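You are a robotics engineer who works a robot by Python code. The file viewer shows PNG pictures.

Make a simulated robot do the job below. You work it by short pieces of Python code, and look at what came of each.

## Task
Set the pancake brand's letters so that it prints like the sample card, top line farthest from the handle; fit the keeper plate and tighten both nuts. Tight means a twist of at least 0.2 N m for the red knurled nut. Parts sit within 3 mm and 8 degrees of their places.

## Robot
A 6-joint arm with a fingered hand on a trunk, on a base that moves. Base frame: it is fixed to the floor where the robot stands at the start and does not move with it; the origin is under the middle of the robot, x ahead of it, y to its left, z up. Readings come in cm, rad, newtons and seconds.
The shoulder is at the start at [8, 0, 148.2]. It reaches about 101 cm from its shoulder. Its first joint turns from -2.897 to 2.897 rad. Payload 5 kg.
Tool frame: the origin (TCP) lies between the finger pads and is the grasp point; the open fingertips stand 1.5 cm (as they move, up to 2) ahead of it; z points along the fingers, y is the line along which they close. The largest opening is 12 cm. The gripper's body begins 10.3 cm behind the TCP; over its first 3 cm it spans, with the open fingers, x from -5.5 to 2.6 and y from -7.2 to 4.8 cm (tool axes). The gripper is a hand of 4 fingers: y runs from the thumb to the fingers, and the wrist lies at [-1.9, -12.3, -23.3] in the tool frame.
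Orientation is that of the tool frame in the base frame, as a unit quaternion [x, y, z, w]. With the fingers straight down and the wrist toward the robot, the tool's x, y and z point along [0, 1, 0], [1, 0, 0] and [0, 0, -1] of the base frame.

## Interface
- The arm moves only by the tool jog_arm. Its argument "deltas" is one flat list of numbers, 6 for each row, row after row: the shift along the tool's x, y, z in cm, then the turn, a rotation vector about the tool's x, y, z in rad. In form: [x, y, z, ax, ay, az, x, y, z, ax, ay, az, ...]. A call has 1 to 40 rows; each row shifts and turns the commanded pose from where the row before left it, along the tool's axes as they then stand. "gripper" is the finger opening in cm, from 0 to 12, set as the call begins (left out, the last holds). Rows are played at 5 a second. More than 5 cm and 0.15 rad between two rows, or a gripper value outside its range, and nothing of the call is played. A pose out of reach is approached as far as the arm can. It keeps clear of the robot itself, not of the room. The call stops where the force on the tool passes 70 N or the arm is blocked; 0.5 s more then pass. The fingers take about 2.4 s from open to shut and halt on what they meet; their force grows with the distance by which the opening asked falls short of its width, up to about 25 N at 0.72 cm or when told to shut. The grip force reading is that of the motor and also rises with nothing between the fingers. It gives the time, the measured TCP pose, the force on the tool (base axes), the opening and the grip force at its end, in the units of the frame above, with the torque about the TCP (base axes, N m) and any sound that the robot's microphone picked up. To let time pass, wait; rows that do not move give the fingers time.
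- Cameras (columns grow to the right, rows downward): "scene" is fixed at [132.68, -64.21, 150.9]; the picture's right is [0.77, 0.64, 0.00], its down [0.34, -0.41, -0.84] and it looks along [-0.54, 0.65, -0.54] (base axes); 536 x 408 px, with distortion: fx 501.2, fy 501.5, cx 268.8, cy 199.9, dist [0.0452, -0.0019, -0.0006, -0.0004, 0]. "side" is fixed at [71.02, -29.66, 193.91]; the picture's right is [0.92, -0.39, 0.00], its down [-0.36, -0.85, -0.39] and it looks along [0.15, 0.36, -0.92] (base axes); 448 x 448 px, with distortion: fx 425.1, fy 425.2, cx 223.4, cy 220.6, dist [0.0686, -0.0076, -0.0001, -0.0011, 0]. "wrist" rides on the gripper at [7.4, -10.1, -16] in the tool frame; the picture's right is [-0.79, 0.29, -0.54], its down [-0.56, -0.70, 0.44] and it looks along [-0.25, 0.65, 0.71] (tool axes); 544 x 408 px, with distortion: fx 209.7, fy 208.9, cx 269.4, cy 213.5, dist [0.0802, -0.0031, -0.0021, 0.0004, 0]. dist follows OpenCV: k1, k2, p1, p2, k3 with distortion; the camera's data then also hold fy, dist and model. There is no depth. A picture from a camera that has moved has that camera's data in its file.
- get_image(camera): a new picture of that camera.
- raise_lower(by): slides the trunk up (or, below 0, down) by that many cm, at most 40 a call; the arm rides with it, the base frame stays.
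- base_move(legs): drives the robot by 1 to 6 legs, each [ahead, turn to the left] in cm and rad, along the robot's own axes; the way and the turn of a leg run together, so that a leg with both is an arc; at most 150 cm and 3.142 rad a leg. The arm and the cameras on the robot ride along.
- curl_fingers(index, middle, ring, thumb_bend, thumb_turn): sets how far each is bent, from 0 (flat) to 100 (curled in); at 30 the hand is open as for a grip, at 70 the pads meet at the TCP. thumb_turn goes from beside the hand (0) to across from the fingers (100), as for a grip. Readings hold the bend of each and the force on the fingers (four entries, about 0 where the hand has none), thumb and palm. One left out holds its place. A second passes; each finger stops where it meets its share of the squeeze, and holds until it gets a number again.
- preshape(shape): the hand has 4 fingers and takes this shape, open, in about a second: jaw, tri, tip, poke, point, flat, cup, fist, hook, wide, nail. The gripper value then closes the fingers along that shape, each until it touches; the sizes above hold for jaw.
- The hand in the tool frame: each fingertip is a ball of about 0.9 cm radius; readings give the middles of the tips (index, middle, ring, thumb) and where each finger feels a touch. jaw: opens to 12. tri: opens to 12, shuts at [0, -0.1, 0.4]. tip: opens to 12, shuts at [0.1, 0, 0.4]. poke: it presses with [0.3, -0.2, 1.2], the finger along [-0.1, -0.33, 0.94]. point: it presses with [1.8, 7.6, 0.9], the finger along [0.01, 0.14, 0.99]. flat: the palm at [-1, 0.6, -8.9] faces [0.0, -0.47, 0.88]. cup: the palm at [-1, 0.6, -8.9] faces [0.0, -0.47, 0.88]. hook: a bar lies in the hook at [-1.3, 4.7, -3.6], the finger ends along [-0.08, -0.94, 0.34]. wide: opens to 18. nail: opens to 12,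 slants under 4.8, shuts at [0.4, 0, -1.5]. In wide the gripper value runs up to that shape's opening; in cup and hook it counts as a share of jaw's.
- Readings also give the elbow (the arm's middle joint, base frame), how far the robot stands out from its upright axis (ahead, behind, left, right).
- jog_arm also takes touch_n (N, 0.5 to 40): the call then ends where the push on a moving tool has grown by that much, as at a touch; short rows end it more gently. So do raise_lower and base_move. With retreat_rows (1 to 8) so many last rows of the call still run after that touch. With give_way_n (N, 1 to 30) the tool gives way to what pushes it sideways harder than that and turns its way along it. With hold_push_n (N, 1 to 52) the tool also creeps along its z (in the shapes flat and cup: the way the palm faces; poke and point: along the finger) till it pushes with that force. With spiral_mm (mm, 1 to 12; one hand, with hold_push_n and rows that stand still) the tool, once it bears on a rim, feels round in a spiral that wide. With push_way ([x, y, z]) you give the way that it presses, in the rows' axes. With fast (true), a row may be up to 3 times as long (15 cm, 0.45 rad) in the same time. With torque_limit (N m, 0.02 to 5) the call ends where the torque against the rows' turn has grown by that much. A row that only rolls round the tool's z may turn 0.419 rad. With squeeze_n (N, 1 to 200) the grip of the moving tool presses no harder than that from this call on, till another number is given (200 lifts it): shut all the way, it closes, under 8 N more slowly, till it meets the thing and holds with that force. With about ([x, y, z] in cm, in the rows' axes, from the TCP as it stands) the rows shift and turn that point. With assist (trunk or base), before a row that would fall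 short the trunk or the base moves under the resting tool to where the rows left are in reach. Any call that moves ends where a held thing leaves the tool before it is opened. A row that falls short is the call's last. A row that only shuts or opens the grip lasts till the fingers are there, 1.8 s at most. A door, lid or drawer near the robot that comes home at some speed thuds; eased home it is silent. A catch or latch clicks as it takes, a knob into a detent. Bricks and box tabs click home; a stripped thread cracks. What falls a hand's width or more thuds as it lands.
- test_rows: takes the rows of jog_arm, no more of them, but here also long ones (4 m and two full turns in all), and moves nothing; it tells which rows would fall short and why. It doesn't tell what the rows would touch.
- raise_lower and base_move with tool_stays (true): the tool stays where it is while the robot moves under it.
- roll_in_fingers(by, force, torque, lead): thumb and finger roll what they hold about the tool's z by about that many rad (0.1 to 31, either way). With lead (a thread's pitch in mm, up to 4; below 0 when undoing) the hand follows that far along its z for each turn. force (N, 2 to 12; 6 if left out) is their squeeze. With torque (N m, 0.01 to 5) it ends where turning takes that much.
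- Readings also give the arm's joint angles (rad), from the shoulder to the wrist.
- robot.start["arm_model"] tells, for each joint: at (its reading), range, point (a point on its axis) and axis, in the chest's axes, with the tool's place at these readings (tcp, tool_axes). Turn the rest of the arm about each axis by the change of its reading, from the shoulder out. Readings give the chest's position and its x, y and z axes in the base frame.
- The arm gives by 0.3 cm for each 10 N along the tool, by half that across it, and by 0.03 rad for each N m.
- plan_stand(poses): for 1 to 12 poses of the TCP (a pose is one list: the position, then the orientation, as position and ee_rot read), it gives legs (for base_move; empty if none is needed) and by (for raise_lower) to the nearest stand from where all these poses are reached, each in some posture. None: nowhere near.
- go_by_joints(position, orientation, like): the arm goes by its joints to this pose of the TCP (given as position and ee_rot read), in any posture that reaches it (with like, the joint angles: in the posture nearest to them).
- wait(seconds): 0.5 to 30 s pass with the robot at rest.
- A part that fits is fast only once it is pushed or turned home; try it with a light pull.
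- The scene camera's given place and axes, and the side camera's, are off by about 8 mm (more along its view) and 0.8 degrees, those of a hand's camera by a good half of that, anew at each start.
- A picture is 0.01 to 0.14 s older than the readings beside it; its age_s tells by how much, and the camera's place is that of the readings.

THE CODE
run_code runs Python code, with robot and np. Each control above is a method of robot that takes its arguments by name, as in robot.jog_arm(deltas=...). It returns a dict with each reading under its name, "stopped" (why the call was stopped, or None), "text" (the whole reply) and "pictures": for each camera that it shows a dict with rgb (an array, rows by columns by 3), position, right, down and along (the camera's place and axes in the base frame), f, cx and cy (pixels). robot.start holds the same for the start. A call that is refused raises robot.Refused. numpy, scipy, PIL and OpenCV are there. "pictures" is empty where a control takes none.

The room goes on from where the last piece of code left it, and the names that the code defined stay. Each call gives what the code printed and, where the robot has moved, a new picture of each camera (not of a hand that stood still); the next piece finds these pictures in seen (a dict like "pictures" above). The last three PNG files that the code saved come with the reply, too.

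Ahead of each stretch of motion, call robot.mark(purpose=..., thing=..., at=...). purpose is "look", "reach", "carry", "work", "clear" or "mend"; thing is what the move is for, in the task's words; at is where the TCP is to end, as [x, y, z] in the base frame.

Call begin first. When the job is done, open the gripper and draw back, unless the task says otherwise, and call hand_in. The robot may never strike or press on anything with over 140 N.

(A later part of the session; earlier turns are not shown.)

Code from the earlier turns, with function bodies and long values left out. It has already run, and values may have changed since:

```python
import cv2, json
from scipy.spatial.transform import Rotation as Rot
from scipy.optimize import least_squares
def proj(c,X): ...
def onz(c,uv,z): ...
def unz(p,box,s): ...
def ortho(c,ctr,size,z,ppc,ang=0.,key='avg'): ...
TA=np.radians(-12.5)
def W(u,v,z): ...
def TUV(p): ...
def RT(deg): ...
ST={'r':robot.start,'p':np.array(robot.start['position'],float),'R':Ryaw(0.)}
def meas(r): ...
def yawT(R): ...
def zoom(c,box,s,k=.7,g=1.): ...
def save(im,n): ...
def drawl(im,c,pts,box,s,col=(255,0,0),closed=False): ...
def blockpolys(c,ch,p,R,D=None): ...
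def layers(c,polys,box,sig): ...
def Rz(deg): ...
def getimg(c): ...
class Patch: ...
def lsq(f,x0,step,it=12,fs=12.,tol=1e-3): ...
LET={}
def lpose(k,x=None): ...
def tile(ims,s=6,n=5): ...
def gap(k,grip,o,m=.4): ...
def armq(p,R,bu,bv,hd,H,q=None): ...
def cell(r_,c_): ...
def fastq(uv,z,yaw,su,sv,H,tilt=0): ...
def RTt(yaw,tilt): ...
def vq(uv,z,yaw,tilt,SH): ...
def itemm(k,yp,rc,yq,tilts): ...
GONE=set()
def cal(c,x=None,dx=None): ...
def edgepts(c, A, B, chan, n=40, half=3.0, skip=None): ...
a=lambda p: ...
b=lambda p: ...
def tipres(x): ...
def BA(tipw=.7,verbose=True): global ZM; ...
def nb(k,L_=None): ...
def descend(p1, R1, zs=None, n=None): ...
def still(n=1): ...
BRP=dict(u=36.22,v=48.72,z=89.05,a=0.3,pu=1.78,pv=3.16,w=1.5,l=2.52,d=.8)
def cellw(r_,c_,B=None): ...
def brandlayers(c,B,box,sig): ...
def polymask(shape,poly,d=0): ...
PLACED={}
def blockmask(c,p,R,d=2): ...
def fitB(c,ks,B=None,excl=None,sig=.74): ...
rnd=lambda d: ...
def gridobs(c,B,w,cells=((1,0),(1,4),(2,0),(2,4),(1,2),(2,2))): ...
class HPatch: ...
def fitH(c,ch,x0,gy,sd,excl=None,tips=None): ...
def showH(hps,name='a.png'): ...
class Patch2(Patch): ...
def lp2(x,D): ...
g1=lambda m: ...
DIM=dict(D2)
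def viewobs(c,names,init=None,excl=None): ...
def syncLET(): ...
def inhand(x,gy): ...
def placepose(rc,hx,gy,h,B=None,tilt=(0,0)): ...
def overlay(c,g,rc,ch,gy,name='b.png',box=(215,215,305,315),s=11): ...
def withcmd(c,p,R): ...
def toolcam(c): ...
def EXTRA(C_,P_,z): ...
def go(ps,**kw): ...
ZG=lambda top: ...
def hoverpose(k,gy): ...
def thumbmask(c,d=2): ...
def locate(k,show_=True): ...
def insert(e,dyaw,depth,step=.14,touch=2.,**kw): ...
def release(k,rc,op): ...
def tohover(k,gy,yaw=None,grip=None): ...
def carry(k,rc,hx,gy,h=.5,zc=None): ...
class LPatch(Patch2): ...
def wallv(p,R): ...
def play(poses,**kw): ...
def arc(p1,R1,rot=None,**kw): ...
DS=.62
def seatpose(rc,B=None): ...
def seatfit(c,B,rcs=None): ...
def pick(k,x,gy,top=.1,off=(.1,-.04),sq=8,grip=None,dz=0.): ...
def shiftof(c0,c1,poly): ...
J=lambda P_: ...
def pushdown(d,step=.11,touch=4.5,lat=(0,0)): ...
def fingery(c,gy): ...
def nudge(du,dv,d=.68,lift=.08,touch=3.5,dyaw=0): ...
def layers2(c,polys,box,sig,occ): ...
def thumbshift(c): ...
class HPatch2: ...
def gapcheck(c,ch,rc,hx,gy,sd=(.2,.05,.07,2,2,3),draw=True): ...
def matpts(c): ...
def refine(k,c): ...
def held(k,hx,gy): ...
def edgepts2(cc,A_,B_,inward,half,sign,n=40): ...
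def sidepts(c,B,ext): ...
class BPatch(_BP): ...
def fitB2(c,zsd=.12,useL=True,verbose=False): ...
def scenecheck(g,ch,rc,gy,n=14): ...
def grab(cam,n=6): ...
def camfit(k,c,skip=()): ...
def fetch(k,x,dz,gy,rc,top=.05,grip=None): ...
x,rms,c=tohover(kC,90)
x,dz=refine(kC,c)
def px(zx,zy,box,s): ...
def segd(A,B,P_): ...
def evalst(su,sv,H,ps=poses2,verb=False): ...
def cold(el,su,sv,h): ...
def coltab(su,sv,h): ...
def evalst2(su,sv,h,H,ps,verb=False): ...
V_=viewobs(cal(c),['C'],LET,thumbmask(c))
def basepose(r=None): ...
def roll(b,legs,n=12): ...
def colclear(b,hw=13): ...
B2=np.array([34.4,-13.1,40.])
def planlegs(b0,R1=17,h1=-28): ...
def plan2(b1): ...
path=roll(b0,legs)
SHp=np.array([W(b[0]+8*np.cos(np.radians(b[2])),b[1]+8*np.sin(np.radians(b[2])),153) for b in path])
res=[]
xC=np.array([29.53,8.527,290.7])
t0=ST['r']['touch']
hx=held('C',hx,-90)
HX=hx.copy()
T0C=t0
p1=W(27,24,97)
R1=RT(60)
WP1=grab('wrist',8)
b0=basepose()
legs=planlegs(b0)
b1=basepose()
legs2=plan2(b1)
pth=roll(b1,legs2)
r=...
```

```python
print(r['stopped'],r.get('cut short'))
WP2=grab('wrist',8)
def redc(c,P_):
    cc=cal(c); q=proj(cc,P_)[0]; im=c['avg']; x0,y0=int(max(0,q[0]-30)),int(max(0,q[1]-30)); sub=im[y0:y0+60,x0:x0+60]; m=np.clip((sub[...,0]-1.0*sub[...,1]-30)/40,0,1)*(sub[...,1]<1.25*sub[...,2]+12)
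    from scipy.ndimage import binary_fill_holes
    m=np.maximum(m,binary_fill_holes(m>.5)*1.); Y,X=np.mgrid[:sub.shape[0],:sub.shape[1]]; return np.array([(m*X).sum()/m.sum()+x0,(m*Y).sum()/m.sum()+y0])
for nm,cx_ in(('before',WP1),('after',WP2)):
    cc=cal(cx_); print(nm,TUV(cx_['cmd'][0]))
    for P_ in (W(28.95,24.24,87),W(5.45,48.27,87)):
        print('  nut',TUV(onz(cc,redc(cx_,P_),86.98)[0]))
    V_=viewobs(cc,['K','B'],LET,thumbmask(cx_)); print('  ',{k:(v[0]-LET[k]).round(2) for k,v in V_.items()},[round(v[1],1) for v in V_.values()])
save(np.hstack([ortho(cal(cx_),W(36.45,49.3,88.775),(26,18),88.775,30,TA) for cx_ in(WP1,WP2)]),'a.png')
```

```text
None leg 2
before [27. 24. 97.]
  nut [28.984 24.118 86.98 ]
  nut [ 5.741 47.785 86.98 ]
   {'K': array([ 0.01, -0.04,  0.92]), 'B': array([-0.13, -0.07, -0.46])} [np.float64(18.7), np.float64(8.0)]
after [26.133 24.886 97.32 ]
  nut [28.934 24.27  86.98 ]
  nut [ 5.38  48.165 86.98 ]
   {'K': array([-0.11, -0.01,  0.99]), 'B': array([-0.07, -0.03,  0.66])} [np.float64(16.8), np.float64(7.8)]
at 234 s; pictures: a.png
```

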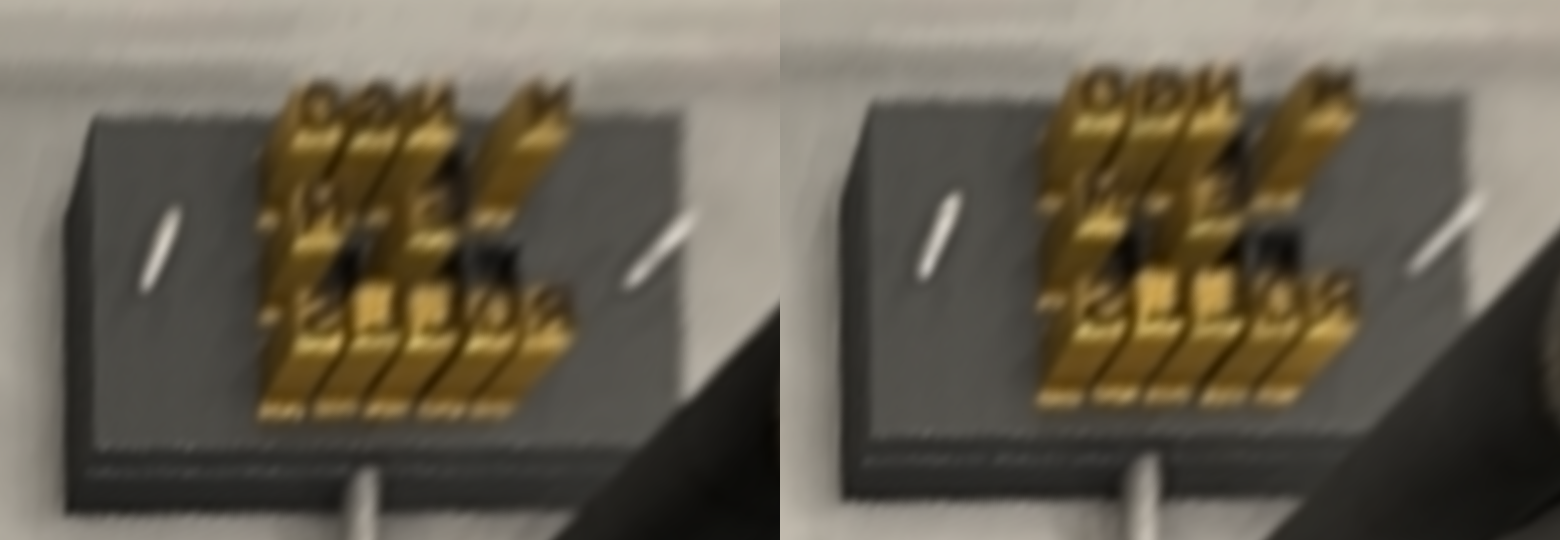

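```python
def carry2(k,rc,hx,gy,h=.8,up=2.6,zc=95.):
    p1,R1=placepose(rc,hx,gy,h); robot.mark(purpose='carry',thing='letter '+k[0],at=(p1-[0,0,h+.6]).tolist())
    y0=(yawT(ST['R'])+120)%360-120; y1=(yawT(R1)+120)%360-120
    r=go(arc(p1,R1,up=up,down=2.0,zc=zc,rot=np.array([0,0,np.radians(y1-y0)]))); GONE.add(k)
    print('stop',r['stopped'],'open',r['opening'],'ff',r['finger forces'],'tips',r['fingertips'][0],r['fingertips'][3],'touch',r.get('touch'),'q',r['joint angles'],'read-cmd',(TUV(meas(r)[0])-TUV(ST['p'])).round(2))
    return grab('wrist',6)
hx=HX.copy(); hx[0]=.12
c=carry2('C',(1,4),hx,-90,up=0.,zc=97.3)
t1=ST['r']['touch']; ym=np.mean([t[i][1] for t in(T0C,t1) for i in(0,3)]); print('touch mid y',round(ym,3)); hx[1]=.5*hx[1]+.5*ym; hx[3:5]=1.6,.4
g=gapcheck(c,'C',(1,4),hx,-90,sd=(.2,.08,.04,1.3,.5,2)); showH([(g['hp'],g['x'])]); _=fitB2(c,verbose=True)
```

```text
stop None open 1.02 ff [7.1, 0.0, 0.0, 0.0, 7.0, 0.1] tips [0.23, 1.3, 0.56] [-0.03, -1.58, 0.3] touch [[0.26, 0.65, 0.49], None, None, [0.02, -0.77, 0.54]] q [-0.667, 0.609, 0.0, 0.883, 0.632, -1.621, -1.772] read-cmd [-0.01 -0.05  0.11]
touch mid y -0.022
brand [np.float64(36.557), np.float64(49.5), np.float64(88.783), np.float64(0.309)] 9.0 | hand [ 0.097 -0.138  0.559  1.873  3.231 -4.315] 7.7 | foot-pocket [-0.037 -0.278  0.795] rot [-3.2 -1.9  3.7]
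   edges {'L': (18, 0.006), 'R': (38, -0.0), 'N': (32, 0.003), 'F': (8, -0.005)} letters {(2, 2): [-0.1, 0.04], (2, 1): [-0.06, 0.07], (2, 0): [-0.05, -0.05], (2, 3): [0.01, -0.02], (2, 4): [-0.04, -0.03]}
at 238 s; pictures: scene, wrist, side, b.png, a.png
```

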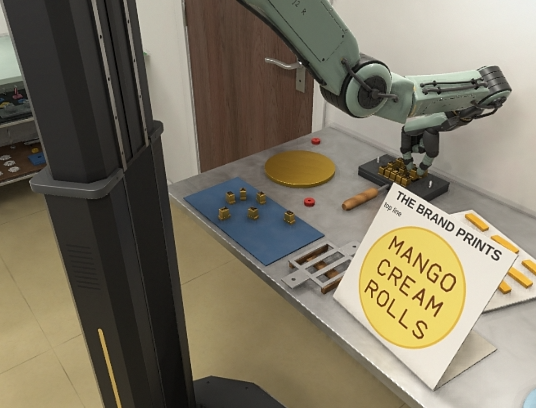

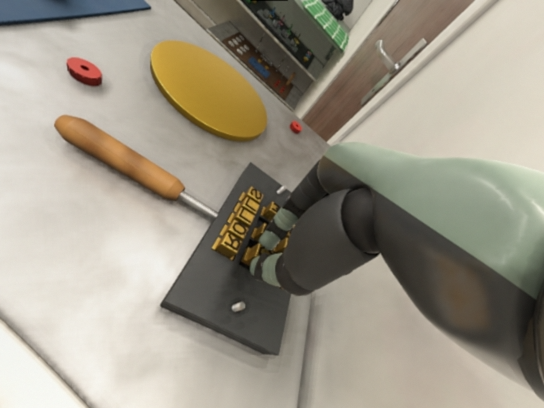

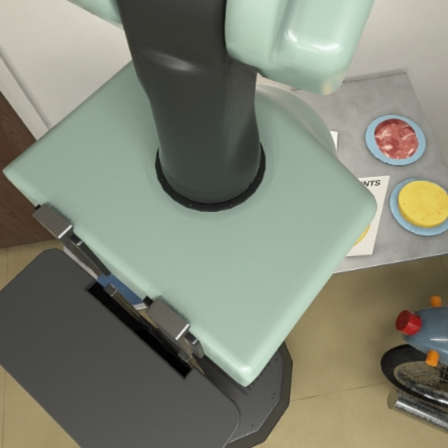

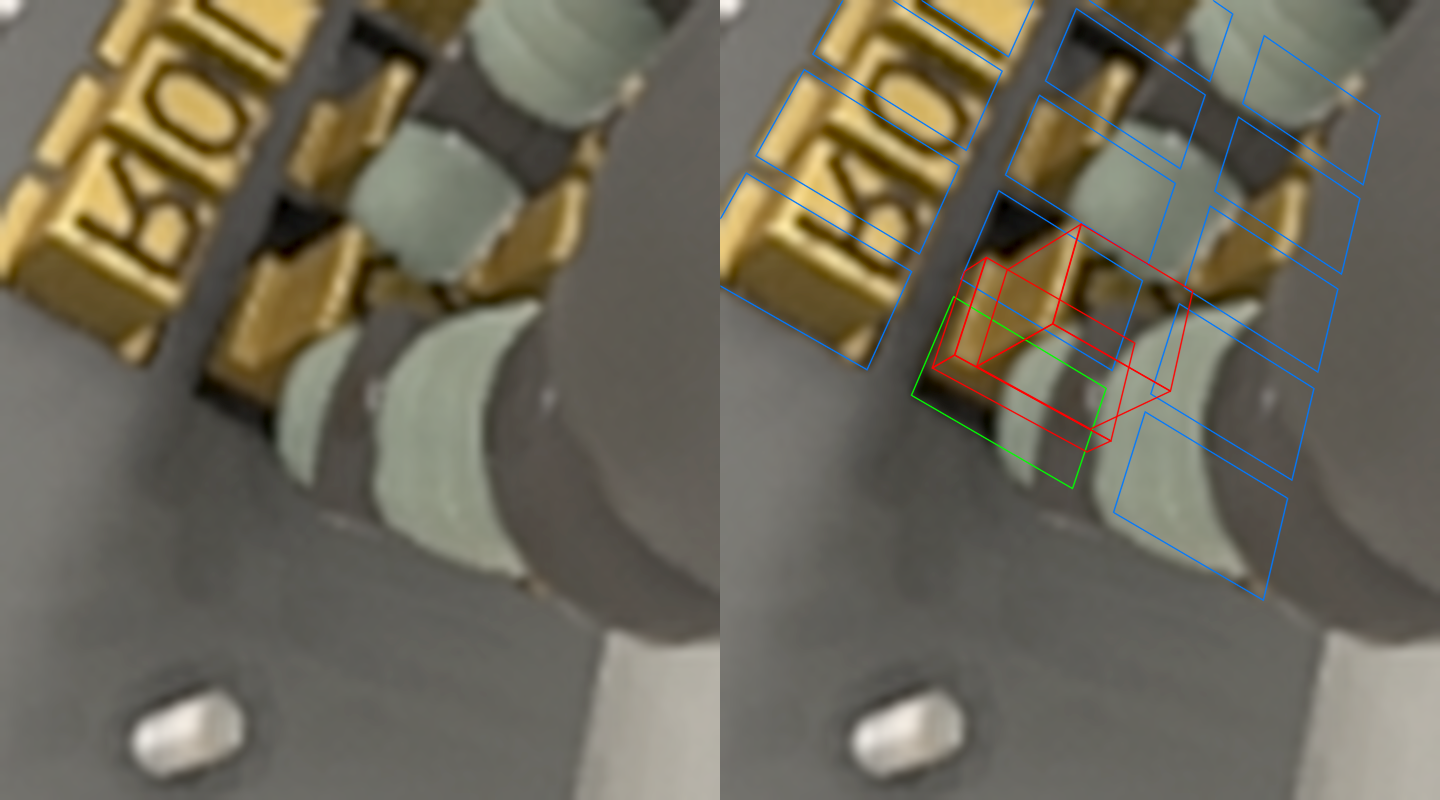

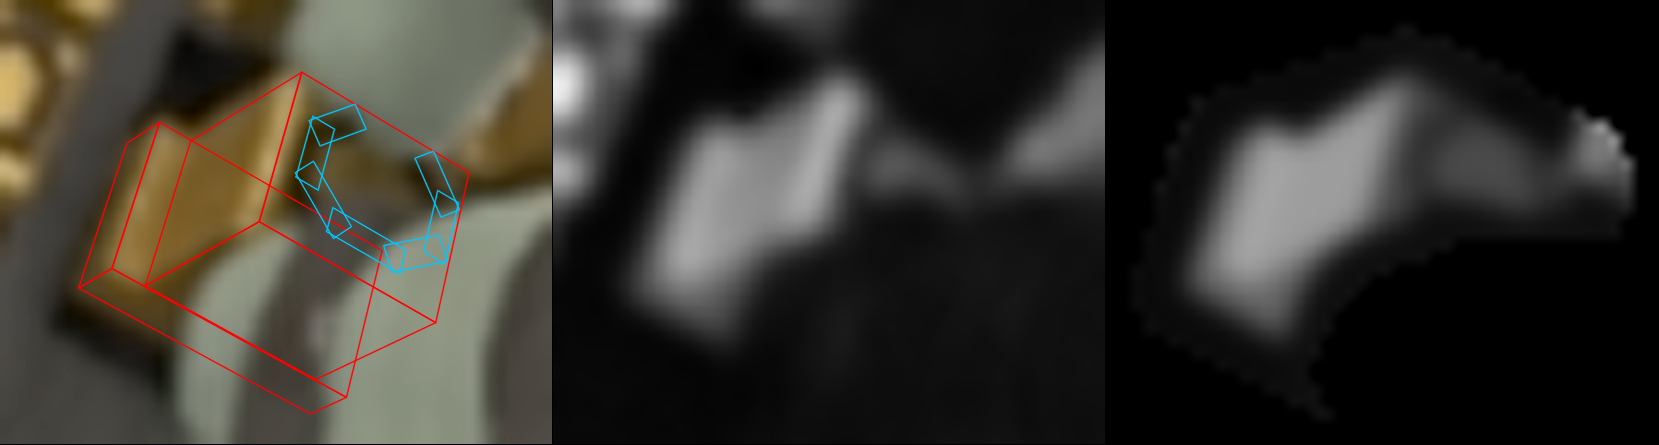

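```python
sc=scenecheck(g,'C',(1,4),-90)
for cx_ in (WP1,WP2):
    x_,rms,hp,sd=fitH(cx_,'C',HX,-90,[.2,.2,.003,1.5,1.5,3],np.zeros((408,544),bool)); print(x_,rms,inhand(x_,-90)[0],cx_['st']['fingertips'][0],cx_['st']['fingertips'][3])
print(inhand(g['x'],-90)[0])
for sd in [(.2,.08,.04,1.3,.01,2),(.2,.08,.04,.5,.01,.7)]:
    h2=hx.copy(); h2[5]=-3; gg=gapcheck(c,'C',(1,4),h2,-90,sd=sd,draw=False)
```

```text
scene: shift px [-0.1   -0.088] lower by 0.213 +- 0.196 rms 5.2 -> e [-0.156 -0.198  0.582]
[ 0.086 -0.09   0.559  1.397  0.892 -1.258] 8.597009595706183 [ 0.114 -0.134  2.368] [0.17, 1.32, 0.49] [0.03, -1.51, 0.28]
[ 0.084 -0.068  0.559  3.38   2.647 -2.386] 7.678985336568291 [ 0.165 -0.177  2.364] [0.23, 1.3, 0.56] [0.17, -1.41, 0.34]
[ 0.197 -0.201  2.365]
brand [np.float64(36.557), np.float64(49.5), np.float64(88.783), np.float64(0.309)] 9.0 | hand [ 0.094 -0.126  0.559  0.644  0.401 -4.423] 8.1 | foot-pocket [-0.091 -0.186  0.792] rot [-0.4 -0.7  3.8]
brand [np.float64(36.557), np.float64(49.5), np.float64(88.783), np.float64(0.309)] 9.0 | hand [ 0.091 -0.123  0.557  1.363  0.401 -3.437] 8.1 | foot-pocket [-0.07  -0.183  0.794] rot [-0.4 -1.4  2.8]
at 238 s; pictures: c.png
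```

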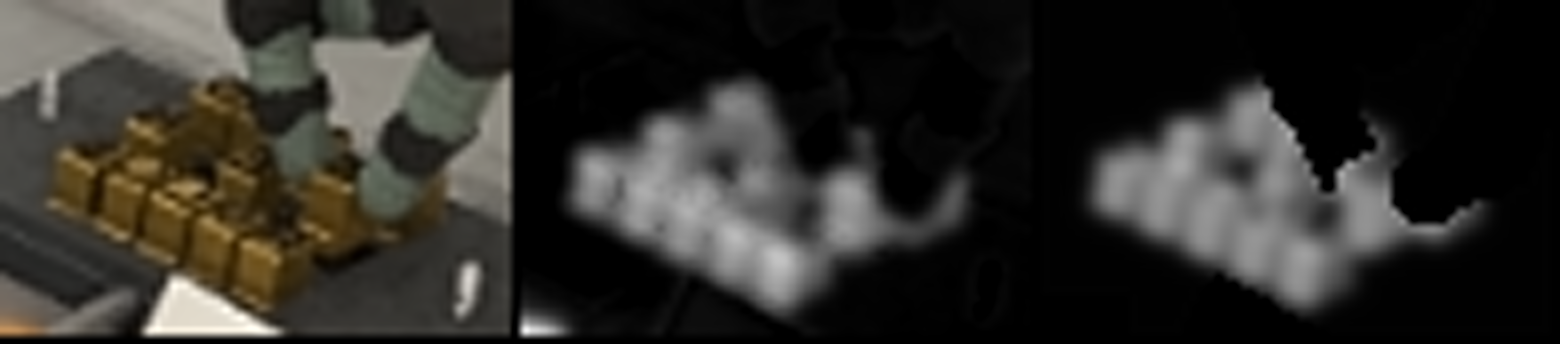

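```python
showH([(g['hp'],g['x']),(gg['hp'],gg['x'])])
hp=g['hp']; print([a for a in dir(hp) if not a.startswith('_')])
```

```text
['Rw', 'back', 'box', 'ch', 'front', 'gy', 'im', 'inner', 'lay', 'lum', 'm', 'occ', 'pw', 'res', 'rgb', 'tc']
at 238 s; pictures: a.png
```

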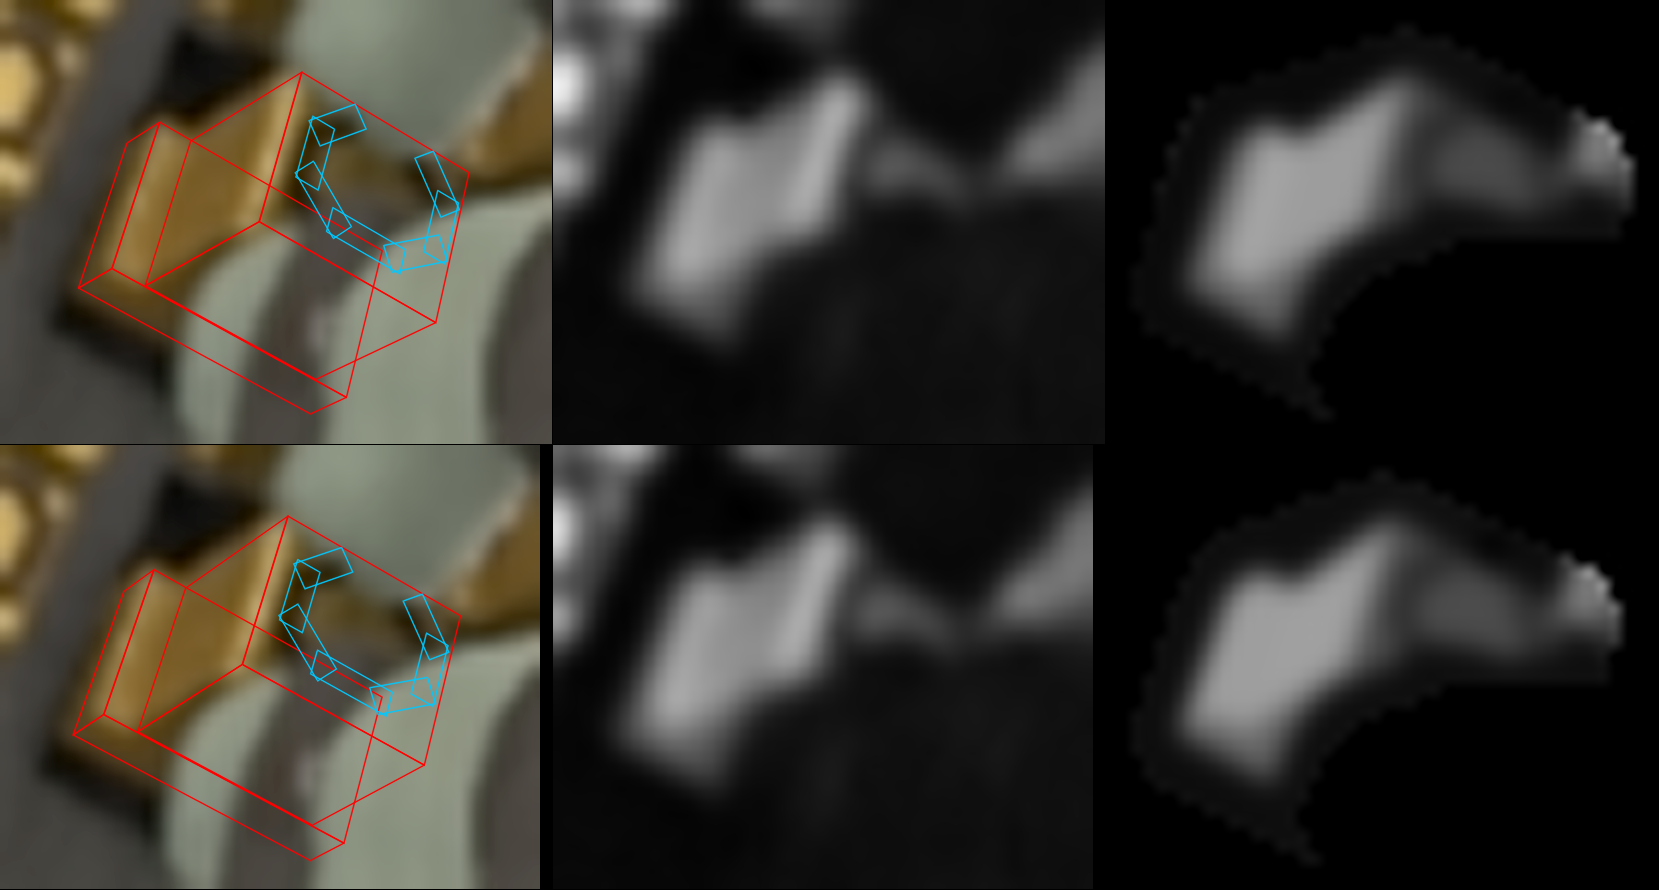

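```python
robot.mark(purpose='carry',thing='letter C',at=(ST['p']-[0,0,1.42]).tolist())
r=insert([-.015,-.255,.80],3.0,.62,touch=3.5)
c=grab('wrist',6)
g2=gapcheck(c,'C',(1,4),g['x'],-90,sd=(.2,.08,.1,4,2,3))
```

```text
9 rows; None | below rim ~ read 0.41 cmd 0.62 F [-0.1, -0.3, 1.0] ff [6.6, 0.0, 0.0, 0.1, 7.1, 0.0]
brand [np.float64(36.529), np.float64(49.447), np.float64(88.645), np.float64(0.37)] 5.9 | hand [ 0.12  -0.166  0.713  3.299  6.366 -4.443] 7.4 | foot-pocket [ 0.067 -0.109 -0.631] rot [-6.4 -3.2  0.7]
at 240 s; pictures: scene, wrist, side, b.png
```

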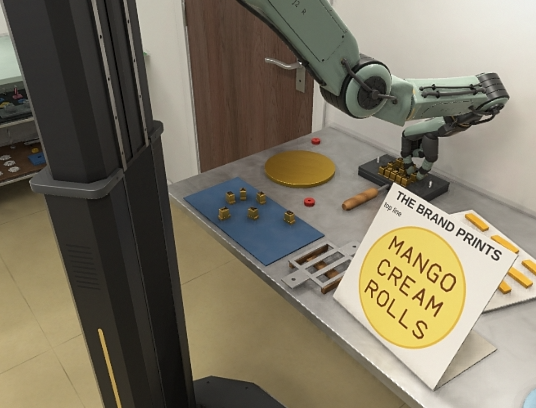

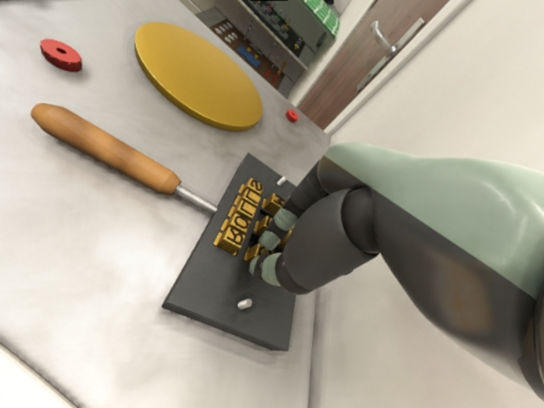

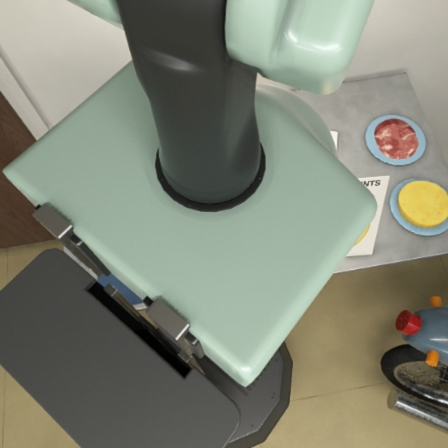

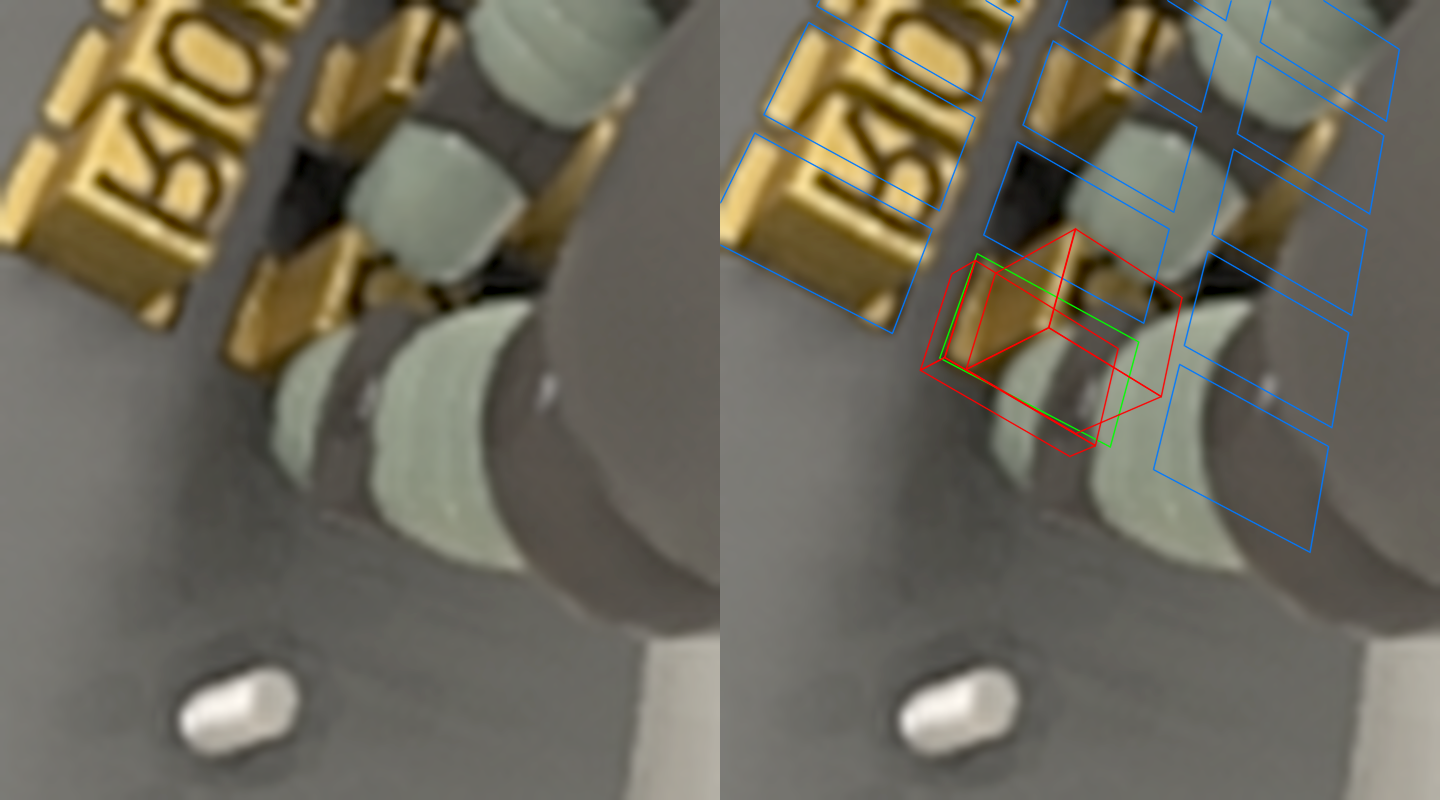

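```python
r=release('C',(1,4),1.7)
x,rms,c=tohover('A11',0); x,dz=refine('A11',c); print(x,dz,LET['A11'],(TUV(meas(ST['r'])[0])-TUV(ST['p'])).round(2))
```

```text
None 1.46 [-1.004, -0.391, 0.0, 2.115, 0.653, -1.738, -1.546]
A11 [ 25.873   9.861 192.759] shift [ 0.08 -0.    0.16] rms 6.3
['T', 'B'] [] dz 0.058 res 0.01 direct [ 25.908   9.847 192.759] 6 from map [ 25.904   9.867 192.546]
[ 25.906   9.857 192.652] 0.058088412613570305 [ 25.792   9.864 192.6  ] [-0.1  -0.09 -0.03]
at 245 s; pictures: scene, wrist, side, a.png
```

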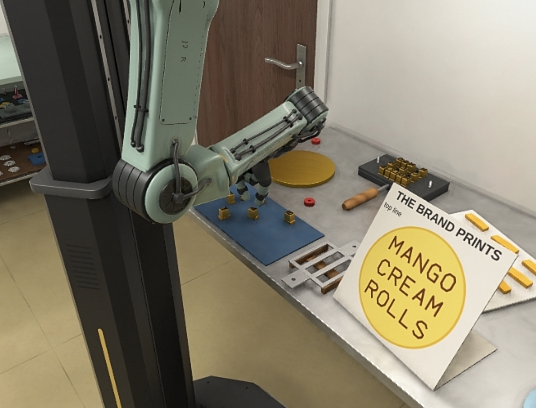

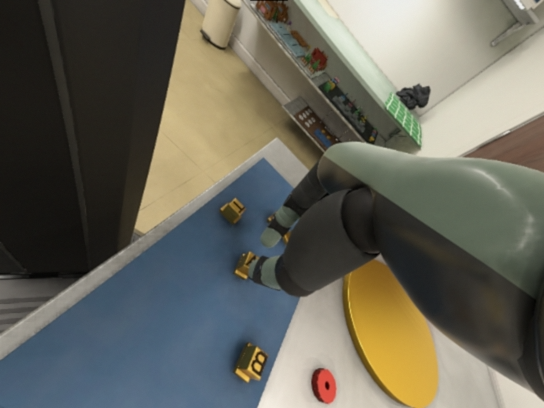

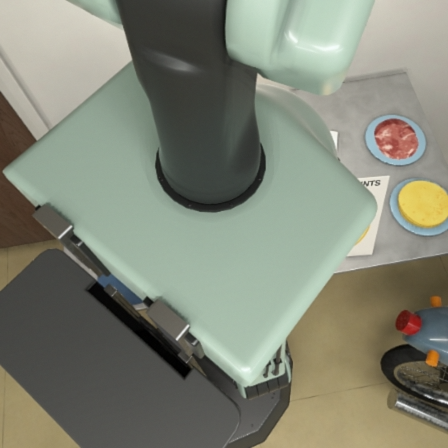

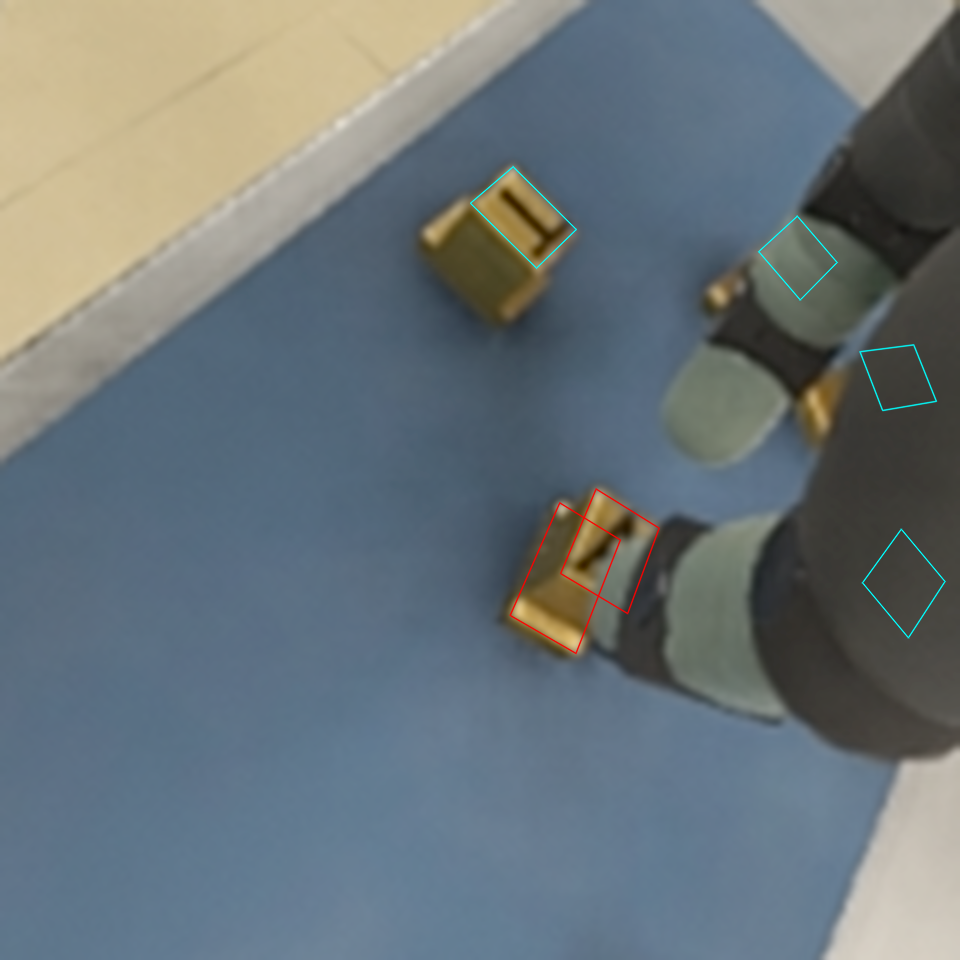

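```python
def fetch2(k,x,dz,gy,rc,top=.15,grip=None,h=.7,sq=8):
    hx=pick(k,x,gy,top=top,dz=dz,grip=grip,sq=sq); t0=ST['r']['touch']; hx=held(k,hx,gy)
    c=carry2(k,rc,hx,gy,h=h); t1=ST['r']['touch']; ym=np.mean([t[i][1] for t in(t0,t1) for i in(0,3)]); print('touch mid y',round(ym,3)); hx[1]=.5*hx[1]+.5*ym; hx[3:5]=1.6,.4
    g=gapcheck(c,k[0],rc,hx,gy,sd=(.2,.08,.04,1.3,.5,2)); showH([(g['hp'],g['x'])]); fitB2(c,verbose=True); g['sc']=scenecheck(g,k[0],rc,gy); return g
g=fetch2('A11',x,dz,0,(0,3),top=.4,grip=2.3)
```

```text
z read-cmd 0.01 open 1.43 ff [6.9, 0.0, 0.0, 0.1, 6.8, 0.0] tips [0.15, 1.65, 0.54] [-0.01, -1.6, 0.33] touch [[0.22, 1.03, 0.64], None, None, [-0.02, -0.84, 0.51]] None
planned z 0.8 seen z 0.81 map shift [0.128 0.07 ]
held [ 0.074  0.088  0.822  1.399  0.546 -3.165] 10.8
stop stopped in row 19: the held thing left the tool; the commanded pose is now the measured one open 0.02 ff [0.0, 0.1, 0.1, 0.0, 0.0, 0.1] tips [0.19, 1.12, 0.43] [-0.08, -0.85, 0.36] touch None q [-0.878, 0.246, 0.0, 1.478, -0.037, -1.082, 0.056] read-cmd [0. 0. 0.]
Traceback (most recent call last):
  File "code99", line 5, in <module>
    g=fetch2('A11',x,dz,0,(0,3),top=.4,grip=2.3)
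  File "code99", line 3, in fetch2
    c=carry2(k,rc,hx,gy,h=h); t1=ST['r']['touch']; ym=np.mean([t[i][1] for t in(t0,t1) for i in(0,3)]); print('touch mid y',round(ym,3)); hx[1]=.5*hx[1]+.5*ym; hx[3:5]=1.6,.4
                                 ~~~~~~~^^^^^^^^^
KeyError: 'touch'
at 252 s; pictures: scene, wrist, side
```

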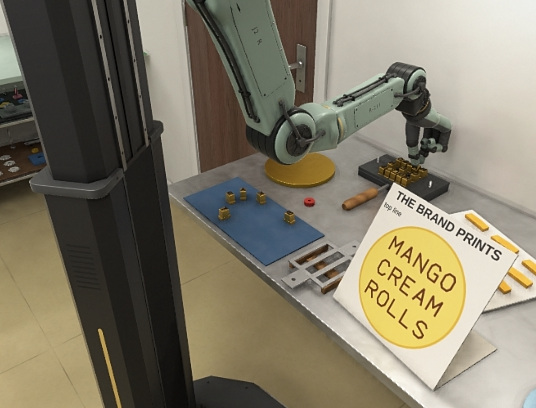

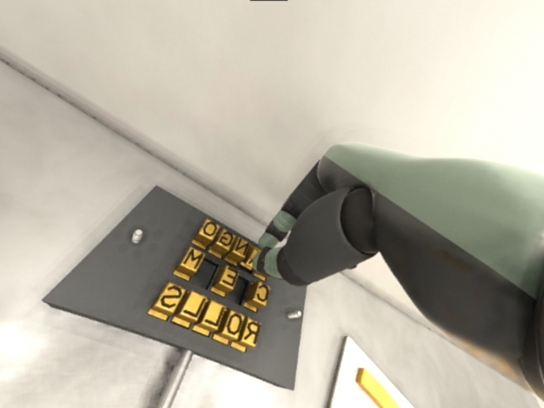

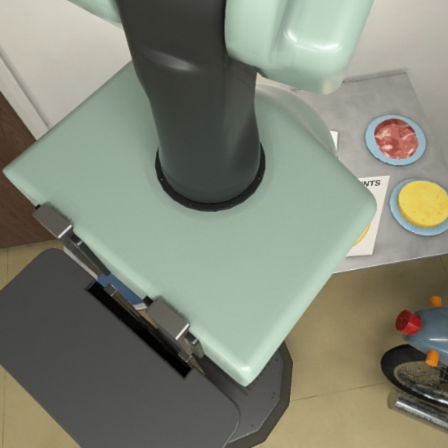

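```python
print(ST['r']['text']); print(TUV(ST['p']),yawT(ST['R']),TUV(cellw(0,3)))
c=grab('wrist',10); Cx=grab('scene',14)
save(np.hstack([zoom(c,(170,205,300,335),7,g=.8),cv2.resize(zoom(Cx,(368,130,448,210),11,g=.8),(910,910))]),'a.png')
```

```text
time_s: 252.4
position: [90.98, 45.08, 92.54]
ee_rot: [0.127, 0.992, -0.003, 0.002]
ft_force: [0.5, 0.6, 0.0]
moment: [-0.01, 0.0, 0.02]
opening: 0.02
grasp_force: 1.4
shape: tip
bend: [66.0, 93.0, 95.0, 70.0, 100.0]
finger forces: [0.0, 0.1, 0.1, 0.0, 0.0, 0.1]
fingertips: [[0.19, 1.12, 0.43], [-1.13, -0.54, -5.53], [-3.35, -0.86, -6.59], [-0.08, -0.85, 0.36]]
joint angles: [-0.878, 0.246, 0.0, 1.478, -0.037, -1.082, 0.056]
elbow: [82.59, -0.47, 114.63]
joints allow a turn about the tool's z of: [1.92, -1.745]
trunk travel left (down, up): [-81.0, 3.0]
robot x, y, heading: [72.78, -17.72, 0.489]
stands out: [52.3, 29.6, 52.3, 33.8]
chest position: [73.0, -17.69, 153.11]
chest axes: [[0.8833, 0.4687, -0.0001], [-0.4687, 0.8833, -0.0002], [0.0, 0.0003, 1.0]]
stops so far: 1, the hardest at 92 N
stopped in row 19: the held thing left the tool; the commanded pose is now the measured one
[38.364 52.324 92.54 ] 87.90814230193637 [38.227 52.501 88.774]
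at 252 s; pictures: a.png
```

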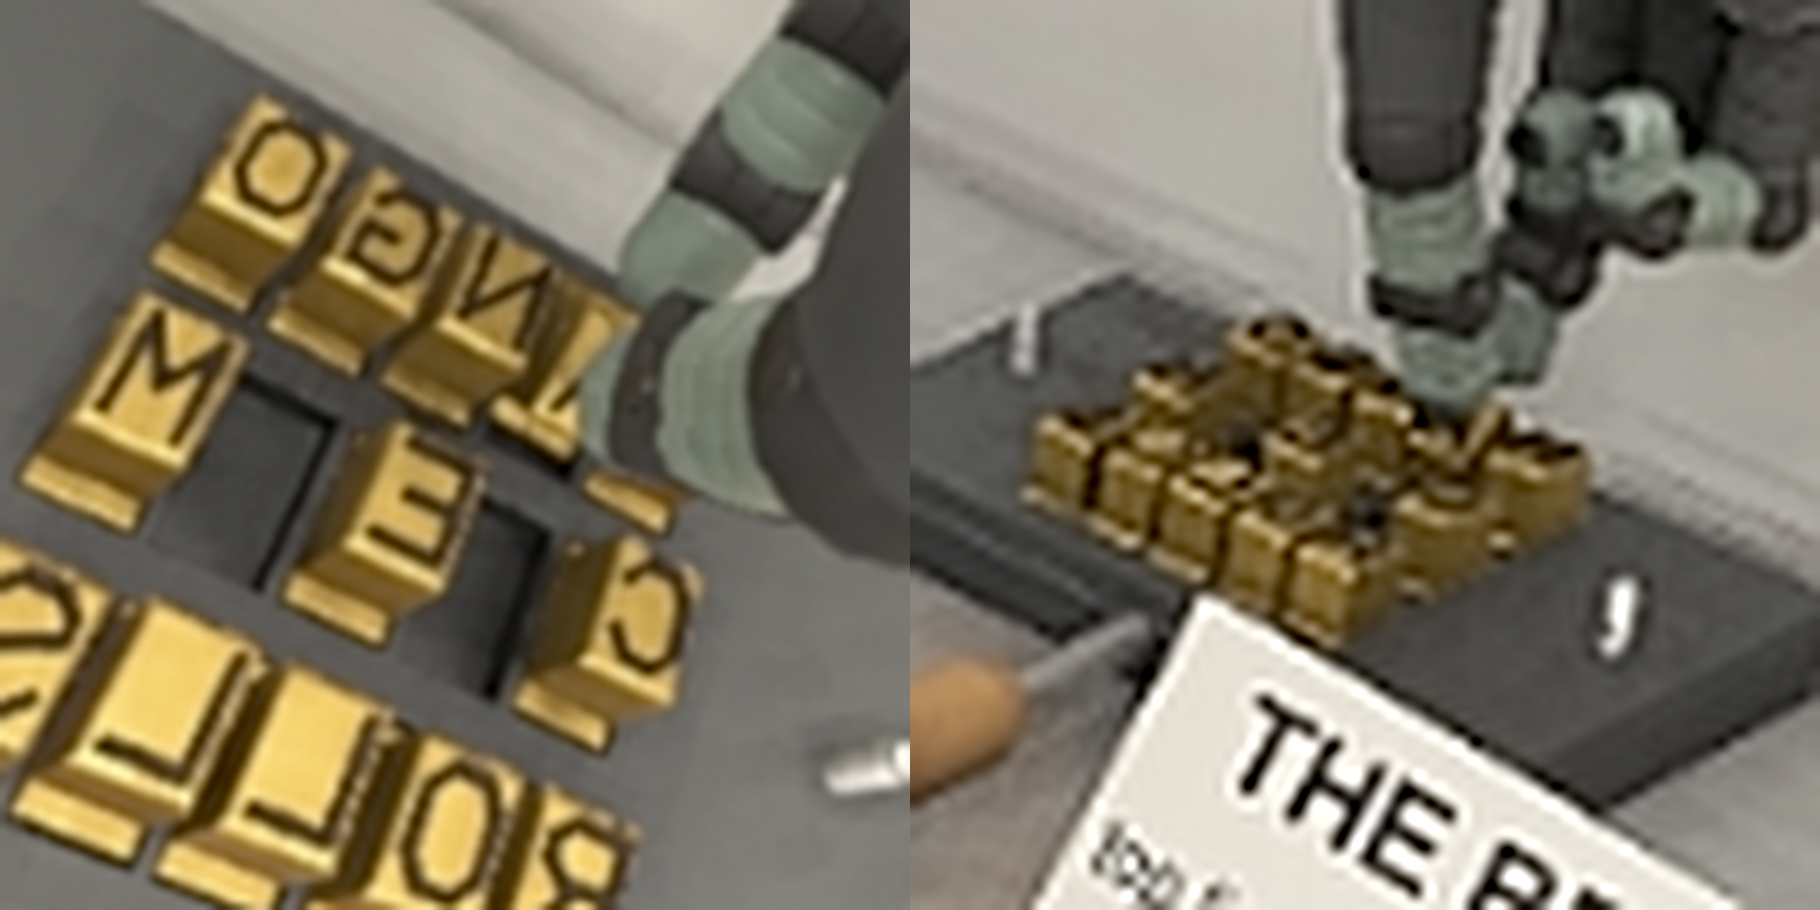

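```python
GONE.add('A11'); WA=c; CA=Cx
B,rb,bp=fitB2(c,verbose=True); print({k:round(B[k],3) for k in 'uvza'},rb)
cc=cal(c); cs=cal(Cx); Rb=Rz(90+B['a'])
def drawscene(cam,img,box,s,B,extra=[],seated=True):
    im=img.copy(); Rb=Rz(90+B['a'])
    for rc in PLACED:
        if seated:
            for k,f in blockpolys(cam,None,cellw(*rc,B)-[0,0,DS],Rb):
                if k==9: drawl(im,cam,f,np.array(box[:2]),s,(0,200,255),True)
    for ch,p,R in extra:
        for k,f in blockpolys(cam,ch,p,R): drawl(im,cam,f,np.array(box[:2]),s,(255,0,0) if k<10 else (0,255,0),True)
    return im
box=(225,230,275,285); bs=(392,155,428,190)
a_=zoom(c,box,16,g=.8); b_=zoom(Cx,bs,25,g=.7)
save(np.hstack([a_[:875],b_[:875]]),'a.png')
```

```text
edges {'L': (40, -0.007), 'R': (19, 0.001), 'N': (34, 0.009), 'F': (14, -0.018)} letters {(0, 0): [-0.04, 0.03], (2, 2): [-0.03, 0.03], (2, 1): [0.01, 0.07], (0, 1): [0.0, -0.02], (2, 0): [-0.02, -0.03], (2, 3): [0.04, -0.02], (2, 4): [-0.0, -0.02], (0, 2): [-0.04, 0.02], (1, 2): [-0.0, 0.04], (1, 0): [-0.01, -0.0], (1, 4): [-0.02, 0.05]}
{'u': np.float64(36.453), 'v': np.float64(49.277), 'z': np.float64(88.94), 'a': np.float64(0.458)} 7.29861531868415
at 252 s; pictures: a.png
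```

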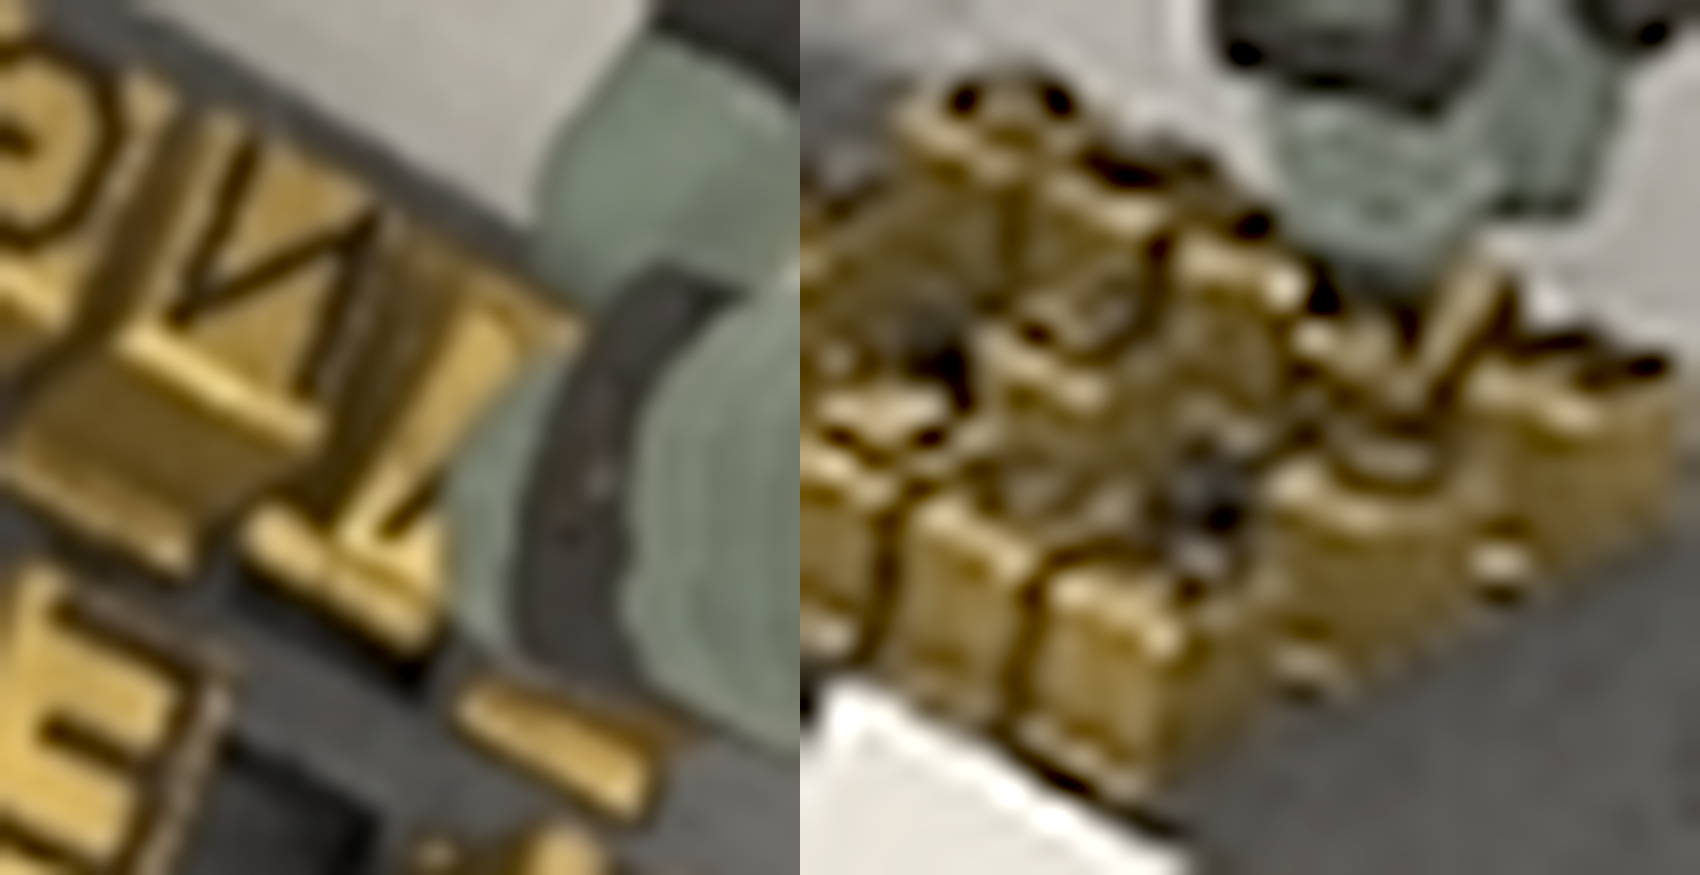

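```python
D=DIM
def Apose(x): return cellw(0,3,B)+Rb@x[:3],Rb@Rot.from_rotvec(np.radians(x[3:])).as_matrix()
obs=[((-D['wf']/2,-D['lf']/2,D['hf']),(238,543)),((D['wf']/2,-D['lf']/2,D['hf']),(428,650)),((-D['w']/2,-D['l']/2,D['H']),(325,530)),((-D['w']/2,D['l']/2,D['H']),(476,295)),((-D['wf']/2,D['lf']/2,D['hf']),(415,232))]
def f(x):
    p,R=Apose(x); out=[proj(cc,p+R@np.array(P_))[0]-unz(q_,box,16) for P_,q_ in obs]
    low=(Rb.T@(p+R@[0,-D['lf']/2,0]-cellw(0,3,B)))[2]
    return np.r_[np.concatenate(out),(low+DS)/.1,x[0]/.06,x[4]/2,x[5]/2]
s=least_squares(f,[0,.2,-.2,22,0,0]); xA=s.x; print(xA,s.fun.round(1))
p,R=Apose(xA)
for n,P_ in (('near bottom',(0,-1.2,0)),('far bottom',(0,1.2,0)),('near top',(0,-.875,2.21)),('far top',(0,.875,2.21)),('com',(0,0,1.03))): print(n,Rb.T@(p+R@np.array(P_)-cellw(0,3,B)))
p0_=cellw(0,3)+Rb@xA[:3]
save(np.hstack([drawscene(cc,a_,box,16,B,[('A',p,R)])[:875],drawscene(cs,b_,bs,25,BRP,[('A',p0_,R)])[:875]]),'a.png')
```

```text
[-0.019  0.524 -0.111 26.336 -0.759 -0.547] [ 0.2  0.4 -0.5 -0.1  0.6  0.6 -0.2 -0.5  0.4 -0.3 -0.2 -0.3 -0.4 -0.3]
near bottom [-0.026 -0.551 -0.643]
far bottom [-0.011  1.599  0.422]
near top [-0.057 -1.24   1.481]
far top [-0.046  0.328  2.258]
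com [-0.034  0.067  0.812]
at 252 s; pictures: a.png
```

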